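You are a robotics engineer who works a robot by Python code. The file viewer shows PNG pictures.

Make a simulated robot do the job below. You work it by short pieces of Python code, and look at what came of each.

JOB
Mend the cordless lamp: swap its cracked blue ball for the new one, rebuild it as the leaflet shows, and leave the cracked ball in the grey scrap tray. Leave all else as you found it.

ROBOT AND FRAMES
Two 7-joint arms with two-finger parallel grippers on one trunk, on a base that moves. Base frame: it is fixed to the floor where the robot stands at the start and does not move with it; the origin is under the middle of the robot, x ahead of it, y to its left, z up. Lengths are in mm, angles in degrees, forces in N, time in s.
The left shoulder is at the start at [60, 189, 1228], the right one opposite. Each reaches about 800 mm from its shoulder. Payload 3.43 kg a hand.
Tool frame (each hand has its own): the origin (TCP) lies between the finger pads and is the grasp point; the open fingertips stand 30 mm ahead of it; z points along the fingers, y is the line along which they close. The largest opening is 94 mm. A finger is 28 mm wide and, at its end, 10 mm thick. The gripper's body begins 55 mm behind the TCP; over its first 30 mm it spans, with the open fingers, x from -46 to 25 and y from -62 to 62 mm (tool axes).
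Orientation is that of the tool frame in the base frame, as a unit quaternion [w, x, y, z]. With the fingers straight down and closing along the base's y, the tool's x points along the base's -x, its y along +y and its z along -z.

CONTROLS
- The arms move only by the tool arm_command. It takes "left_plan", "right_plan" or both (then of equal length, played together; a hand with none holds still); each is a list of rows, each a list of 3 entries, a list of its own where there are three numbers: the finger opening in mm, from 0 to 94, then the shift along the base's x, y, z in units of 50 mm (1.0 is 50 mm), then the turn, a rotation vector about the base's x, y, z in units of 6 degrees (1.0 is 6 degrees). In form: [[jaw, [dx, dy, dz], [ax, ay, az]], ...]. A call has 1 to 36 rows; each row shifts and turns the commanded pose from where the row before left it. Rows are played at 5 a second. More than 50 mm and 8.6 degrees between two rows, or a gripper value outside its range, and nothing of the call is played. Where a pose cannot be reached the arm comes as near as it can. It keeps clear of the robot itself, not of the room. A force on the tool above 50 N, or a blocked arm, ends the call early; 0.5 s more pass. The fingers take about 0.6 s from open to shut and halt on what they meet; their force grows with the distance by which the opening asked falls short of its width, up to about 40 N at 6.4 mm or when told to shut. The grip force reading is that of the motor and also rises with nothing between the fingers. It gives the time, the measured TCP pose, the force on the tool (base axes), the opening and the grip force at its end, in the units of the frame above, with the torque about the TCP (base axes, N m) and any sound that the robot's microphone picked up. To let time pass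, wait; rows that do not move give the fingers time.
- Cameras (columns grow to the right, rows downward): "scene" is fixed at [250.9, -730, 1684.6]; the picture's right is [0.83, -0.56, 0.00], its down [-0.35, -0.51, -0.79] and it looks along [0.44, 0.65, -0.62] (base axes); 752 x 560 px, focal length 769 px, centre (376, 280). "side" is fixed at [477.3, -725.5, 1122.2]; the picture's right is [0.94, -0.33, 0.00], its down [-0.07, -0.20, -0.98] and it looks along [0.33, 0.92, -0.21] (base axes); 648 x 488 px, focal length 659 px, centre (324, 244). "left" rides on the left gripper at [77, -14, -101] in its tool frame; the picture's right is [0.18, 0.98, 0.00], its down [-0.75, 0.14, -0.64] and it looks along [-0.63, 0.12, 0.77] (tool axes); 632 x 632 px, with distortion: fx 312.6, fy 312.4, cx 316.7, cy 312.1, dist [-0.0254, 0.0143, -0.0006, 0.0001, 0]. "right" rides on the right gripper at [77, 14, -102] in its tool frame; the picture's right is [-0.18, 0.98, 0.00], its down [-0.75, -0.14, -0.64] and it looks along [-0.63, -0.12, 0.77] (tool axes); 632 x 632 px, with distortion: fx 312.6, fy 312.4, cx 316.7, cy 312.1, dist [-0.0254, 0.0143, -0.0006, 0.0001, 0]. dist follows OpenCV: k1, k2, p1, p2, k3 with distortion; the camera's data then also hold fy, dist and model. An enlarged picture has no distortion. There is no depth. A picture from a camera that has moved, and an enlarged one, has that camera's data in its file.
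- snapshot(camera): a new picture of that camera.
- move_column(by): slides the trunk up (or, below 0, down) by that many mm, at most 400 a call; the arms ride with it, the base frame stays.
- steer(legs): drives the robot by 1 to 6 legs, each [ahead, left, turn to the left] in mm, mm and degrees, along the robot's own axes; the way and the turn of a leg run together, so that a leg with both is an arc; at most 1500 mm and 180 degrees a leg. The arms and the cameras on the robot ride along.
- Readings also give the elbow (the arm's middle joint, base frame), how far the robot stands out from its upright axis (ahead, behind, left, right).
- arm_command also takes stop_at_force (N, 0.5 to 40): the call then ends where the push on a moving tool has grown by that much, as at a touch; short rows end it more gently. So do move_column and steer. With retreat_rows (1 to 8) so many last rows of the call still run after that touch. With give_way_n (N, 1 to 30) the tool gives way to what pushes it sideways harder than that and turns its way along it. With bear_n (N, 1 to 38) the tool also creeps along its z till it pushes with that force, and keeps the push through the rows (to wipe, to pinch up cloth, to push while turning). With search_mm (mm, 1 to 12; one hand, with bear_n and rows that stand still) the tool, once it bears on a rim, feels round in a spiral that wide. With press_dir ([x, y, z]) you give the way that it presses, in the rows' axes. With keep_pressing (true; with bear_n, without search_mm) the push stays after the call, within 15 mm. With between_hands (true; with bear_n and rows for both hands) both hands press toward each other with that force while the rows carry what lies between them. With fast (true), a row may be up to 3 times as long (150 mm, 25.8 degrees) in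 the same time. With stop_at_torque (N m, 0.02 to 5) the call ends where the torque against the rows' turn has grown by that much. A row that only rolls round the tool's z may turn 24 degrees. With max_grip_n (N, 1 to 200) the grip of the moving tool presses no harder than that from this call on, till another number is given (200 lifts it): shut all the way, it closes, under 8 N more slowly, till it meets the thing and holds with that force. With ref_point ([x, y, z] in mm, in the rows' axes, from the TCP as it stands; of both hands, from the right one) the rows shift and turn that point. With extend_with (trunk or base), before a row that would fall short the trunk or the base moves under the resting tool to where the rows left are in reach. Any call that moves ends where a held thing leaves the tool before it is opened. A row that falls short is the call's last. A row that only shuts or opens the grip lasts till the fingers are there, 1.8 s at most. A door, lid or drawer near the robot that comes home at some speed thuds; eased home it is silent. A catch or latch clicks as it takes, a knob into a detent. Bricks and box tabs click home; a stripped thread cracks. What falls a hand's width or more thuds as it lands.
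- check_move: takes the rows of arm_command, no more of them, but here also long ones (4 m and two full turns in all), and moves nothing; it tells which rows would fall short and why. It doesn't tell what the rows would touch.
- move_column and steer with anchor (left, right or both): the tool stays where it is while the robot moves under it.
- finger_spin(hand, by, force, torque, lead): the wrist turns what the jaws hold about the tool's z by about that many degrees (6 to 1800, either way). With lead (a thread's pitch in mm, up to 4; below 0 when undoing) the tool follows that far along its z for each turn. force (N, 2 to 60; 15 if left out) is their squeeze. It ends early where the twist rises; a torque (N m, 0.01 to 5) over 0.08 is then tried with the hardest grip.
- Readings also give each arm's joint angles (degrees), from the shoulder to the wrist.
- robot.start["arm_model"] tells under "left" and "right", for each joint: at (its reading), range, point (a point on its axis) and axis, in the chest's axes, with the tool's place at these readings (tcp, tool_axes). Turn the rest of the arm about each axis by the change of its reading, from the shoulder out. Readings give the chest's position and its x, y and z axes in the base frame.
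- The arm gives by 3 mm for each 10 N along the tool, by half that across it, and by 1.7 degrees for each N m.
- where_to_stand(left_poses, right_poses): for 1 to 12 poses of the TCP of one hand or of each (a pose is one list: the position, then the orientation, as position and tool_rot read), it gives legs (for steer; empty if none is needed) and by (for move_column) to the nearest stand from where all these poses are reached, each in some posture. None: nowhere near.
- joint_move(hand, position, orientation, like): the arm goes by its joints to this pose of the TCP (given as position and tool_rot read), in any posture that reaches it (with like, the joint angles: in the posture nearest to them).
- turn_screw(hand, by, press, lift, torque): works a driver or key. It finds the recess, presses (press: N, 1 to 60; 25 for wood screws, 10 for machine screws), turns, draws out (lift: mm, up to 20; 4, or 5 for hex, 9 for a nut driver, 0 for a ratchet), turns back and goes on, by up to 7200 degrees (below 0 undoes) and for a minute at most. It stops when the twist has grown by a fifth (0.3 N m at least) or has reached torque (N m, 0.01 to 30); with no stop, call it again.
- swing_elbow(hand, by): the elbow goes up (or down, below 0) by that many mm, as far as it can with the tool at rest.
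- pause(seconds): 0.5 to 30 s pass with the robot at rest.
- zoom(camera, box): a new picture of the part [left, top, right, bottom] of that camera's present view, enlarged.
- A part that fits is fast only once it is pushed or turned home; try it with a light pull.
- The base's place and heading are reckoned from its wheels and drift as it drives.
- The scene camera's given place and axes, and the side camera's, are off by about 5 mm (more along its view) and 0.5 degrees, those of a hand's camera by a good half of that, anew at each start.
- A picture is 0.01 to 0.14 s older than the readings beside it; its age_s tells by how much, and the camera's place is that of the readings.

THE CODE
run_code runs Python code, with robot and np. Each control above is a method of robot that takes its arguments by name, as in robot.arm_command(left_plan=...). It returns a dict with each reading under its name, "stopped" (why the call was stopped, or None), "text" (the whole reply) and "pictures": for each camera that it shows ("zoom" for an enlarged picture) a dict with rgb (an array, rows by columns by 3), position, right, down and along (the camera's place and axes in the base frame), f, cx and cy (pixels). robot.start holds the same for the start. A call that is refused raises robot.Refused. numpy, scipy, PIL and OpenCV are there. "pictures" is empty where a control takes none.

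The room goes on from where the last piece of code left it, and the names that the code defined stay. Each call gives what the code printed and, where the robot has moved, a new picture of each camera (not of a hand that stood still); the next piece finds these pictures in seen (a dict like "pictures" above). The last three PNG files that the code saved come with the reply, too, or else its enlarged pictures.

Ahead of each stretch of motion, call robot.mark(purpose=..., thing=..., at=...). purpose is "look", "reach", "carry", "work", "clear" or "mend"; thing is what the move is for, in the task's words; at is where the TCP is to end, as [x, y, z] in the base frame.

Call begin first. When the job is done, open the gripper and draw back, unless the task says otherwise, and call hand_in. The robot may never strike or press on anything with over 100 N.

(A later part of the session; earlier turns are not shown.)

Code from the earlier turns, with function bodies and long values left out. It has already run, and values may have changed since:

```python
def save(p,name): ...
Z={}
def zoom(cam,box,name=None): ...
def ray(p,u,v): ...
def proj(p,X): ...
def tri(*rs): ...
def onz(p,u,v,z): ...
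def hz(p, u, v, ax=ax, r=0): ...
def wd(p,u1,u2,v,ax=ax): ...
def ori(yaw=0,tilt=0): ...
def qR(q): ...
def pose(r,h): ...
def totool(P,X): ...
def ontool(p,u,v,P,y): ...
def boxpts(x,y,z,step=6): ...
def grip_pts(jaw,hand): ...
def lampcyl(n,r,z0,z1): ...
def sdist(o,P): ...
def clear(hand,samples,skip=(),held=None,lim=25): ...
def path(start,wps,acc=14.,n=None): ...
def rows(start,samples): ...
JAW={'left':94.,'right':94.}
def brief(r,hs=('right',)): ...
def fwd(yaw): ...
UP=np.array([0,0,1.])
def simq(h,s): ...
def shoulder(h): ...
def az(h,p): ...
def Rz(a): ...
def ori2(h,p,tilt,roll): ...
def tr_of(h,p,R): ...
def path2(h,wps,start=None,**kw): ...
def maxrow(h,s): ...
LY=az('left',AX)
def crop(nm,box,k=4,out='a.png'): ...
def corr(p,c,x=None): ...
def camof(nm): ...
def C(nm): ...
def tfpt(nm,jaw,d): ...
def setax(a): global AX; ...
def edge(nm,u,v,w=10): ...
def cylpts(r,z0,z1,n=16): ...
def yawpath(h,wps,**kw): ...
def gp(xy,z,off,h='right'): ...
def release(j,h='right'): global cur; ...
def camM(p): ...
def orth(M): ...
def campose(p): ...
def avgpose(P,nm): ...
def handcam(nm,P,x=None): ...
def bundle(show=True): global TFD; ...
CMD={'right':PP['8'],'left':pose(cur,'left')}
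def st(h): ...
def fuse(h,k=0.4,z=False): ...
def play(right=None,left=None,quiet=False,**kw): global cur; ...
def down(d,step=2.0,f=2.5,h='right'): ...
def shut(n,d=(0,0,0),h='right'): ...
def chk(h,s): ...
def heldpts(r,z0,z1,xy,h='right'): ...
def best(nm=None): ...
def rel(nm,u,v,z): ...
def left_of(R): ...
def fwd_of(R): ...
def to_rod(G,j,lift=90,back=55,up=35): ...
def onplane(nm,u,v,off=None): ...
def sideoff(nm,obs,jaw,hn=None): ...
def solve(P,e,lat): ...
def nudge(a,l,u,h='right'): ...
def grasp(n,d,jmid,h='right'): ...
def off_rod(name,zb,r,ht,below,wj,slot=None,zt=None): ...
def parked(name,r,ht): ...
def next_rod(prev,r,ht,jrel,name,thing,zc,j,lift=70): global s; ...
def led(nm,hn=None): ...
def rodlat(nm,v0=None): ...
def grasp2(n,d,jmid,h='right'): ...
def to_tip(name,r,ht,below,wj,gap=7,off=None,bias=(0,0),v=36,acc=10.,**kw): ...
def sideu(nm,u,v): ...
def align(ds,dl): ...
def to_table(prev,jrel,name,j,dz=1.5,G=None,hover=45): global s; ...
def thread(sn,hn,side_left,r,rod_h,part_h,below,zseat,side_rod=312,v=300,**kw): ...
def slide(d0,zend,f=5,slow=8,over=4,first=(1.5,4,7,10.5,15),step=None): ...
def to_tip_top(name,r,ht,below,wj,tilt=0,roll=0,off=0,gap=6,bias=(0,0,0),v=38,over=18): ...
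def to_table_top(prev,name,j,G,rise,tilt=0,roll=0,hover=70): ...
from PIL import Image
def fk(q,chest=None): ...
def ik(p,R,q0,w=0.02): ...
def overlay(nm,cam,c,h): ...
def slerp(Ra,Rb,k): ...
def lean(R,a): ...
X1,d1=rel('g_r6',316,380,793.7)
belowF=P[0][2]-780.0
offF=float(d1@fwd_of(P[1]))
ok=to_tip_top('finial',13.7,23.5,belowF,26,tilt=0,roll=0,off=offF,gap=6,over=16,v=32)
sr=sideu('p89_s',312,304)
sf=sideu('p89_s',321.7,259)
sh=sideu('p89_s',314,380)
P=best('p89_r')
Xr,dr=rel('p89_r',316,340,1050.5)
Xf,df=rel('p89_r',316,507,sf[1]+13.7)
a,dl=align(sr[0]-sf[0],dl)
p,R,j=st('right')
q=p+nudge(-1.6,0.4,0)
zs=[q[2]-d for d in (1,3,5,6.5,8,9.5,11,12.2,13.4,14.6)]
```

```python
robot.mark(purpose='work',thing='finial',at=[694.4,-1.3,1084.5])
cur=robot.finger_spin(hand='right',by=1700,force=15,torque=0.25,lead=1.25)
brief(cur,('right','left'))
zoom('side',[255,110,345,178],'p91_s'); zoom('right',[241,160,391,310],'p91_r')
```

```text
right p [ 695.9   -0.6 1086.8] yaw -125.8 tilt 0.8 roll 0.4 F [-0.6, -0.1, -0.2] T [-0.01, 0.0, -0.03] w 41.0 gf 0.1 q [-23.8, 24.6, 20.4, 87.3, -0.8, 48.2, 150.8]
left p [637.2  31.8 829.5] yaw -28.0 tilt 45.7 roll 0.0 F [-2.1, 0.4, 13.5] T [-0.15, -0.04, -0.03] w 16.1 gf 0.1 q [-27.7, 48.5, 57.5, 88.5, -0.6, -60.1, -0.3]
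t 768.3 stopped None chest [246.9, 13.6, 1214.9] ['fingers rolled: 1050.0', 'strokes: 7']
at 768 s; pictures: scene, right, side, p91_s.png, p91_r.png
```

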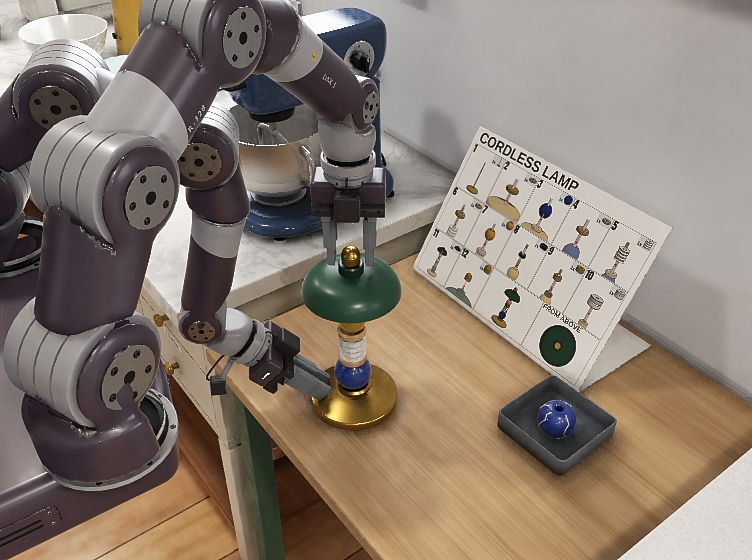

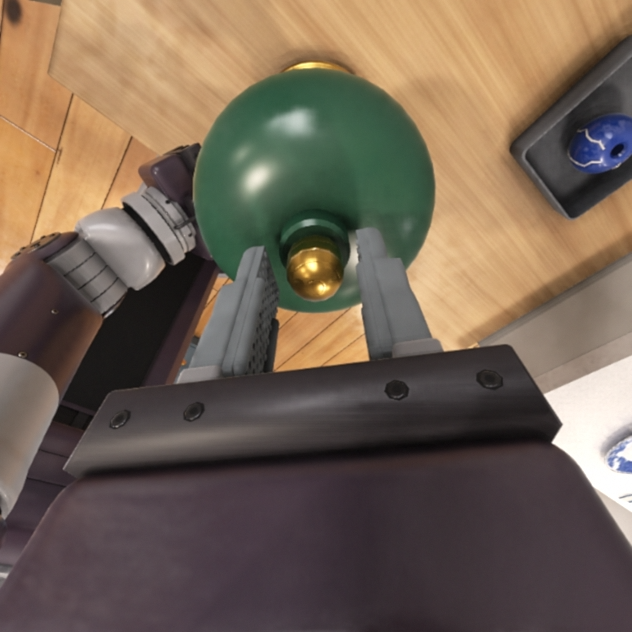

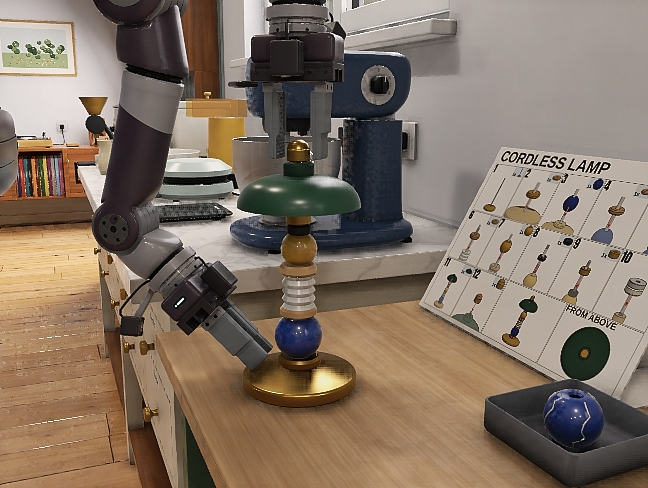

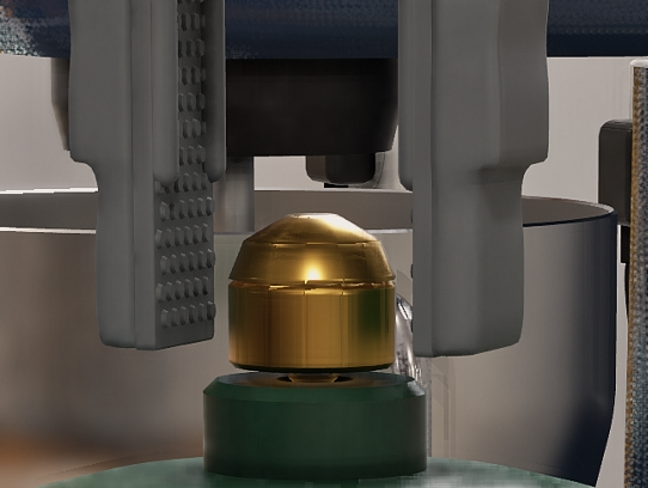

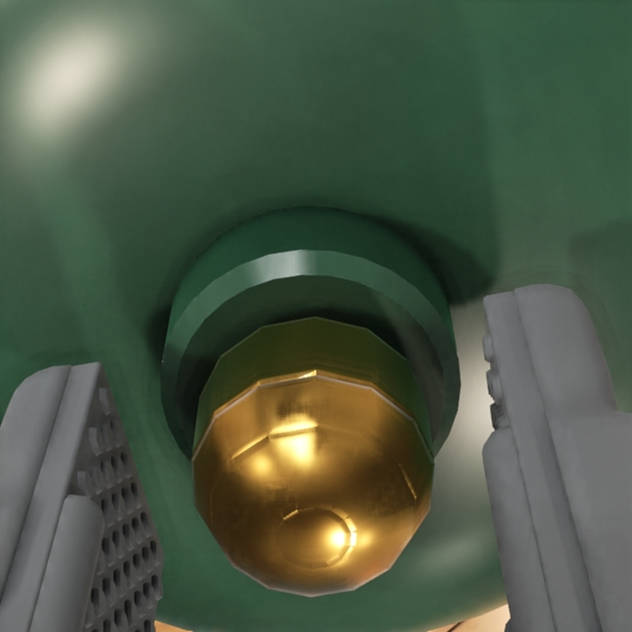

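```python
robot.mark(purpose='work',thing='finial',at=[695.9,-0.6,1085.0])
cur=robot.finger_spin(hand='right',by=900,force=15,torque=0.25,lead=1.25)
brief(cur,('right','left'))
zoom('side',[232,135,364,234],'p92_s'); zoom('right',[241,160,391,310],'p92_r')
Image.fromarray(np.hstack([Z[k]['rgb'] for k in ['s_top','p92_s']]).astype(np.uint8)).save('cmp.png')
```

```text
right p [ 696.6   -3.2 1083.7] yaw -90.5 tilt 0.3 roll -0.3 F [0.3, -0.1, -0.3] T [0.0, -0.02, 0.01] w 40.5 gf 0.1 q [-23.4, 23.3, 23.5, 85.5, 0.0, 48.1, 114.5]
left p [637.3  31.8 829.5] yaw -28.0 tilt 45.7 roll 0.0 F [-1.4, -0.6, 14.8] T [-0.17, -0.05, 0.01] w 16.1 gf 0.1 q [-27.7, 48.5, 57.5, 88.4, -0.6, -60.1, -0.3]
t 812.0 stopped the twist at the wrist rose to the torque asked for chest [246.9, 13.6, 1214.9] ['fingers rolled: 501.0', 'strokes: 5', 'stopped: the twist at the wrist rose to the torque asked for']
at 812 s; pictures: scene, right, side, p92_s.png, p92_r.png, cmp.png
```

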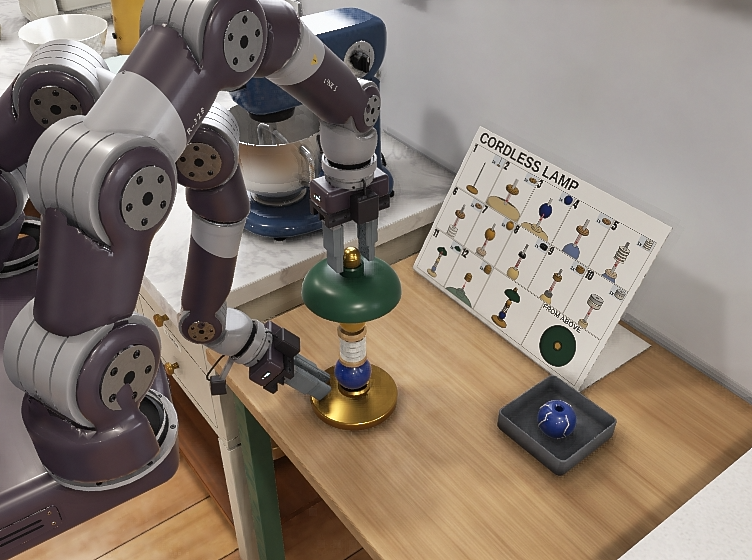

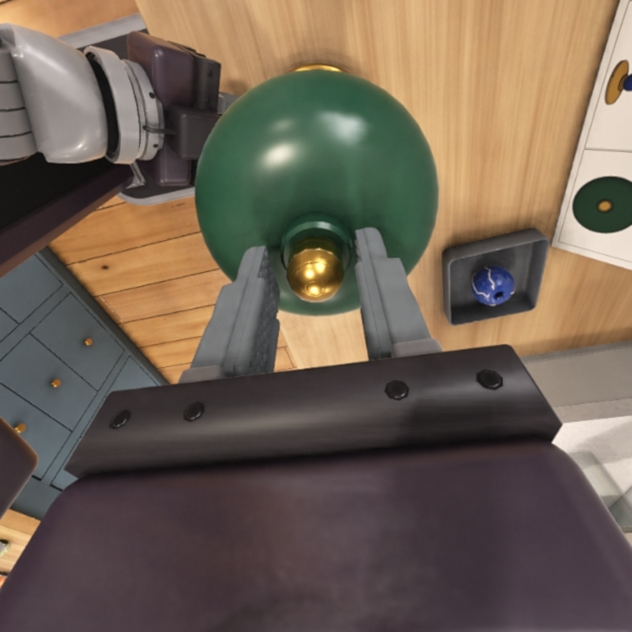

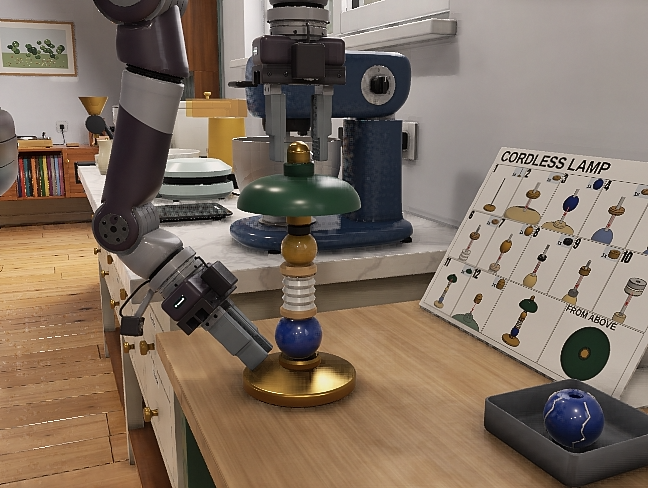

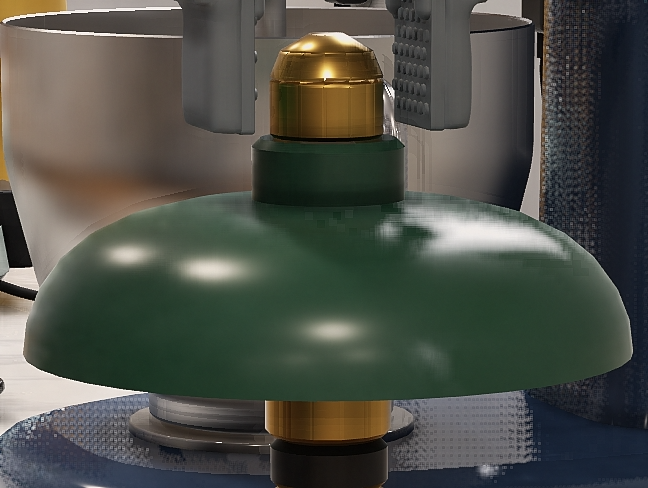

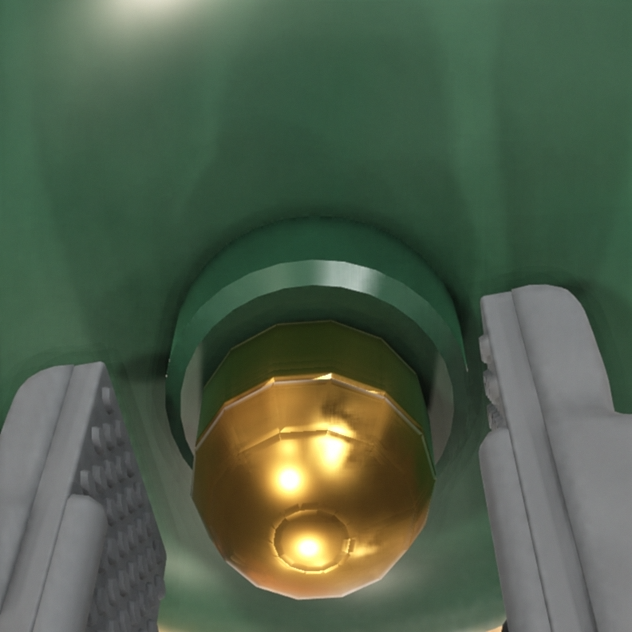

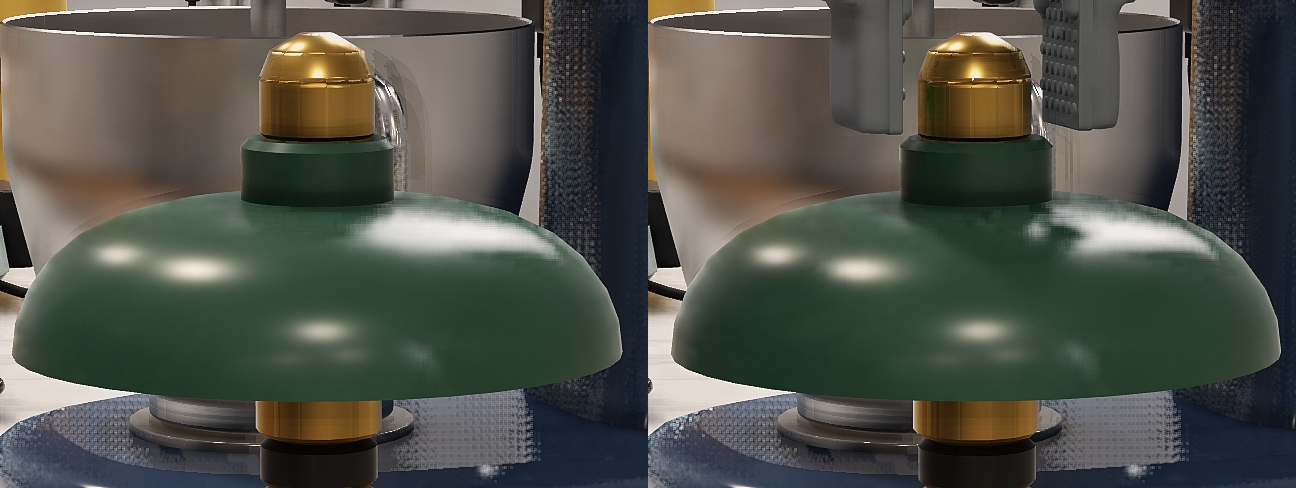

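```python
CMD['right']=pose(cur,'right'); JAW['right']=41.; CMD['left']=pose(cur,'left'); JAW['left']=16.
lampcyl('finial',13.6,1050,1074)
p0,R0,_=st('right'); pl,Rl,_=st('left')
GR_=np.array([590,-130,1165.]); GL_=np.array([575,135,925.])
sr=path2('right',[dict(p=p0+UP*66,r=22,v=26),dict(p=GR_,v=34)],acc=11.)
sl=path2('left',[dict(p=pl+UP*39-fwd(LY)*12,r=14,v=16),dict(p=GL_,j=30,v=30)],acc=11.)
print(clear('right',sr)); print(clear('left',sl)); print(len(sr),len(sl))
n=max(len(sr),len(sl)); sr+= [sr[-1]]*(n-len(sr)); sl+=[sl[-1]]*(n-len(sl))
t=robot.check_move(right_plan=rows(st('right'),sr),left_plan=rows(st('left'),sl))['text']; print(t)
print(maxrow('right',sr),maxrow('left',sl))
```

```text
{('finial', 'f'): (6.3, 0), ('hub', 'f'): (8.6, 0), ('rod', 'f'): (15.0, 0), ('shade2', 'f'): (21.7, 0)}
{('base', 'f'): (4.4, 0), ('ball', 'f'): (9.8, 0), ('dome', 'f'): (11.6, 0), ('brass', 'f'): (15.2, 0), ('table', 'f'): (23.9, 0)}
11 10
left hand would fall short: row 9, 10 (row 9: the arm would meet the robot's body; short by 10.0 mm and 1.0 degrees; the last pose is in reach with the trunk moved by -100.0 mm; with extend_with the robot looks for a place from which the rows are in reach)
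(np.float64(32.9), np.float64(3.1)) (np.float64(29.4), np.float64(3.1))
at 812 s; pictures: scene, side
```

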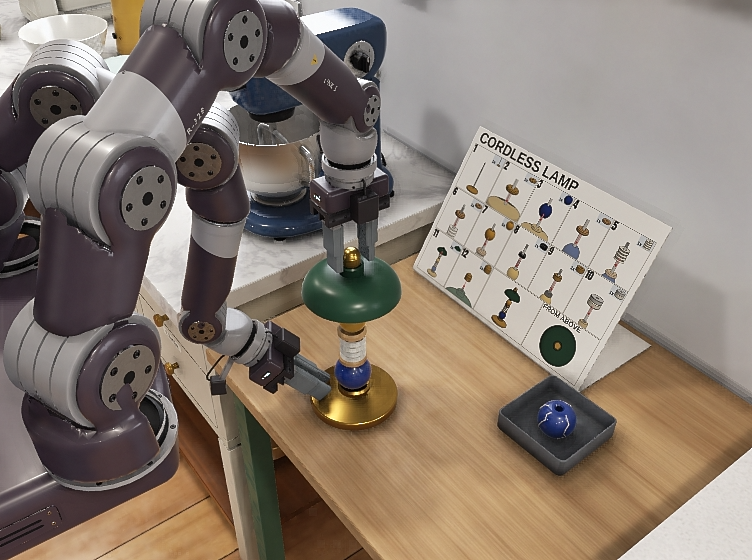

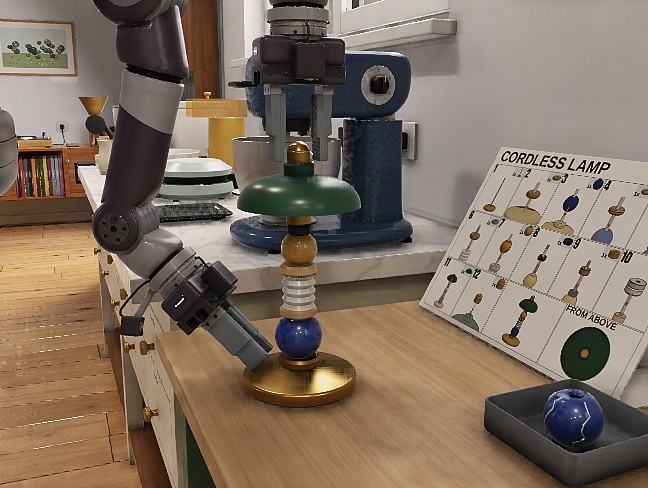

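```python
GL_=np.array([595,145,912.])
sl=path2('left',[dict(p=pl+UP*39-fwd(LY)*12,r=14,v=16),dict(p=GL_,j=30,v=30)],acc=11.)
n=max(len(sr),len(sl)); sr+= [sr[-1]]*(n-len(sr)); sl+=[sl[-1]]*(n-len(sl))
t=robot.check_move(right_plan=rows(st('right'),sr),left_plan=rows(st('left'),sl))['text']; print(t,clear('left',sl))
if t.startswith('every row'):
    robot.mark(purpose='clear',thing='cordless lamp',at=list(GR_))
    play(right=sr,left=sl)
    zoom('side',[130,130,500,410],'end_s'); zoom('scene',[280,110,690,500],'end_c')
    a=Z['S0side']['rgb'] if 'S0side' in Z else None
    b=robot.snapshot(camera='side')['pictures']['side']['rgb']
    Image.fromarray(np.hstack([robot.start['pictures']['side']['rgb'],b]).astype(np.uint8)).save('cmp.png')
```

```text
every row is in reach {('base', 'f'): (4.2, 0), ('ball', 'f'): (9.8, 0), ('dome', 'f'): (11.4, 0), ('brass', 'f'): (15.0, 0), ('table', 'f'): (23.7, 0)}
right off [ 3.2  2.4 -0.9]
!! far from commanded [ 0.42 -2.52 -2.52]
left off [ 0.7 -4.2 -4.2]
right p [ 593.2 -127.6 1164.1] yaw -105.3 tilt 0.5 roll -0.2 F [-0.3, 0.0, 0.0] T [-0.01, 0.01, 0.02] w 40.5 gf 0.1 q [-9.0, -6.8, 25.5, 113.4, -0.3, 48.2, 115.0]
left p [595.7 140.8 907.8] yaw -11.7 tilt 44.9 roll 0.5 F [0.1, 0.4, 0.1] T [-0.01, -0.03, 0.03] w 29.8 gf 0.0 q [-12.9, 31.0, 65.1, 109.2, 0.9, -70.3, -0.2]
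t 814.7 stopped None chest [247.5, 13.3, 1229.1] ["left joints allow a turn about the tool's z of: [170.0, -170.0]", "right joints allow a turn about the tool's z of: [50.0, -280.0]"]
at 815 s; pictures: scene, right, left, side, end_s.png, end_c.png, cmp.png
```

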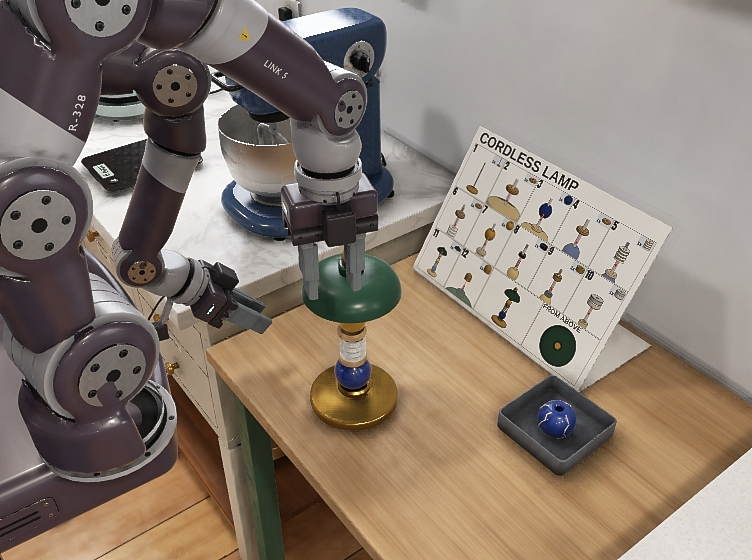

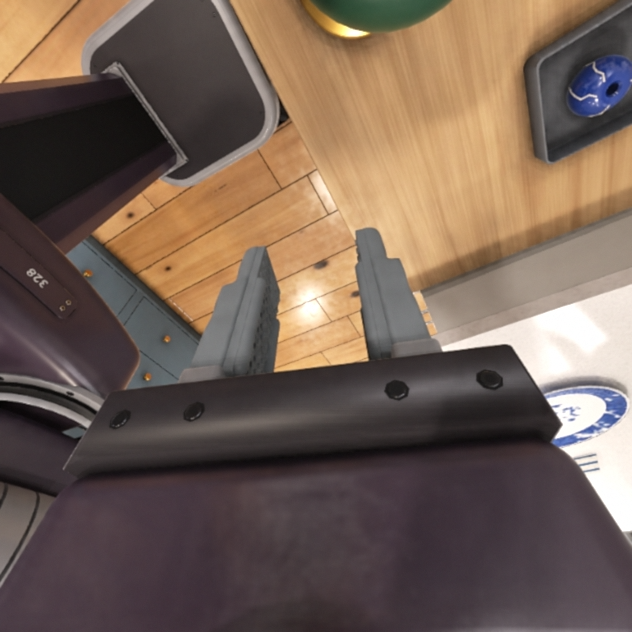

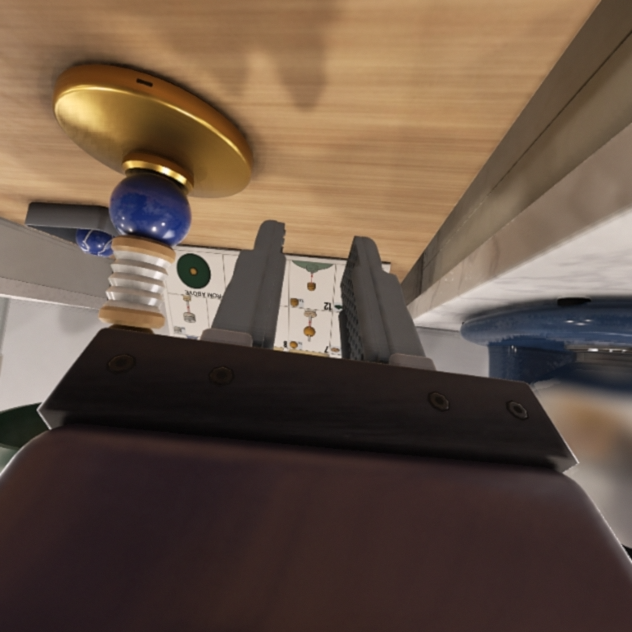

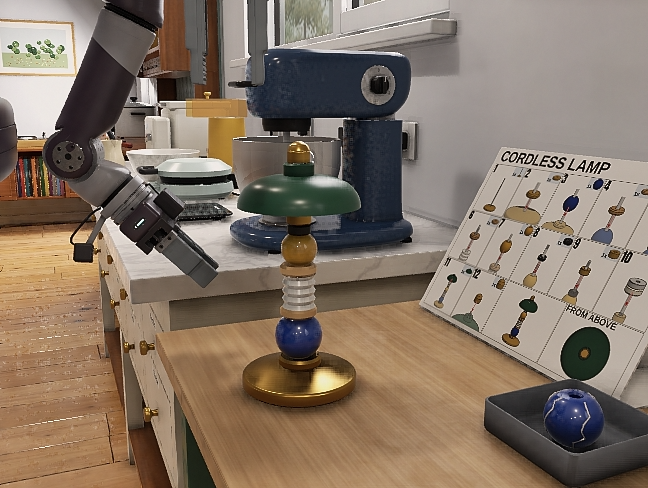

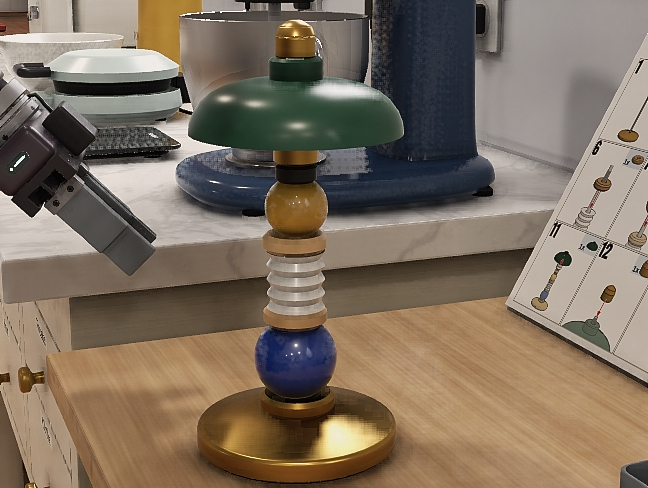

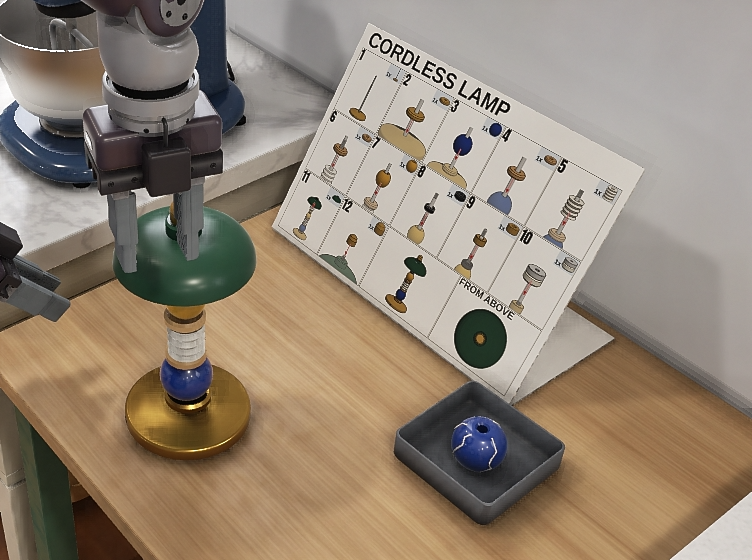

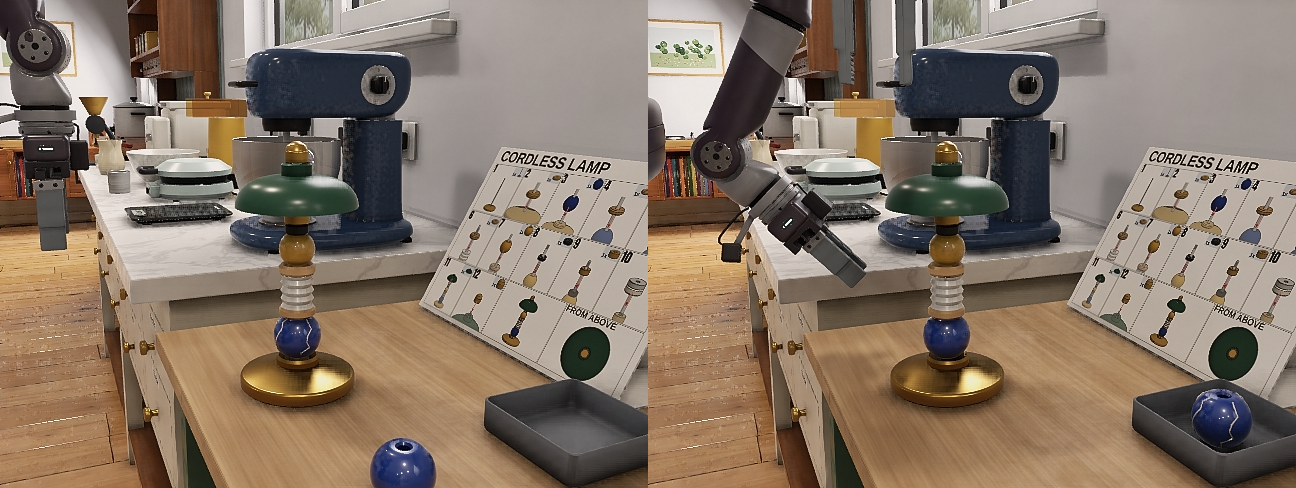

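Request:
hand_in()

```text
Handed in.
```

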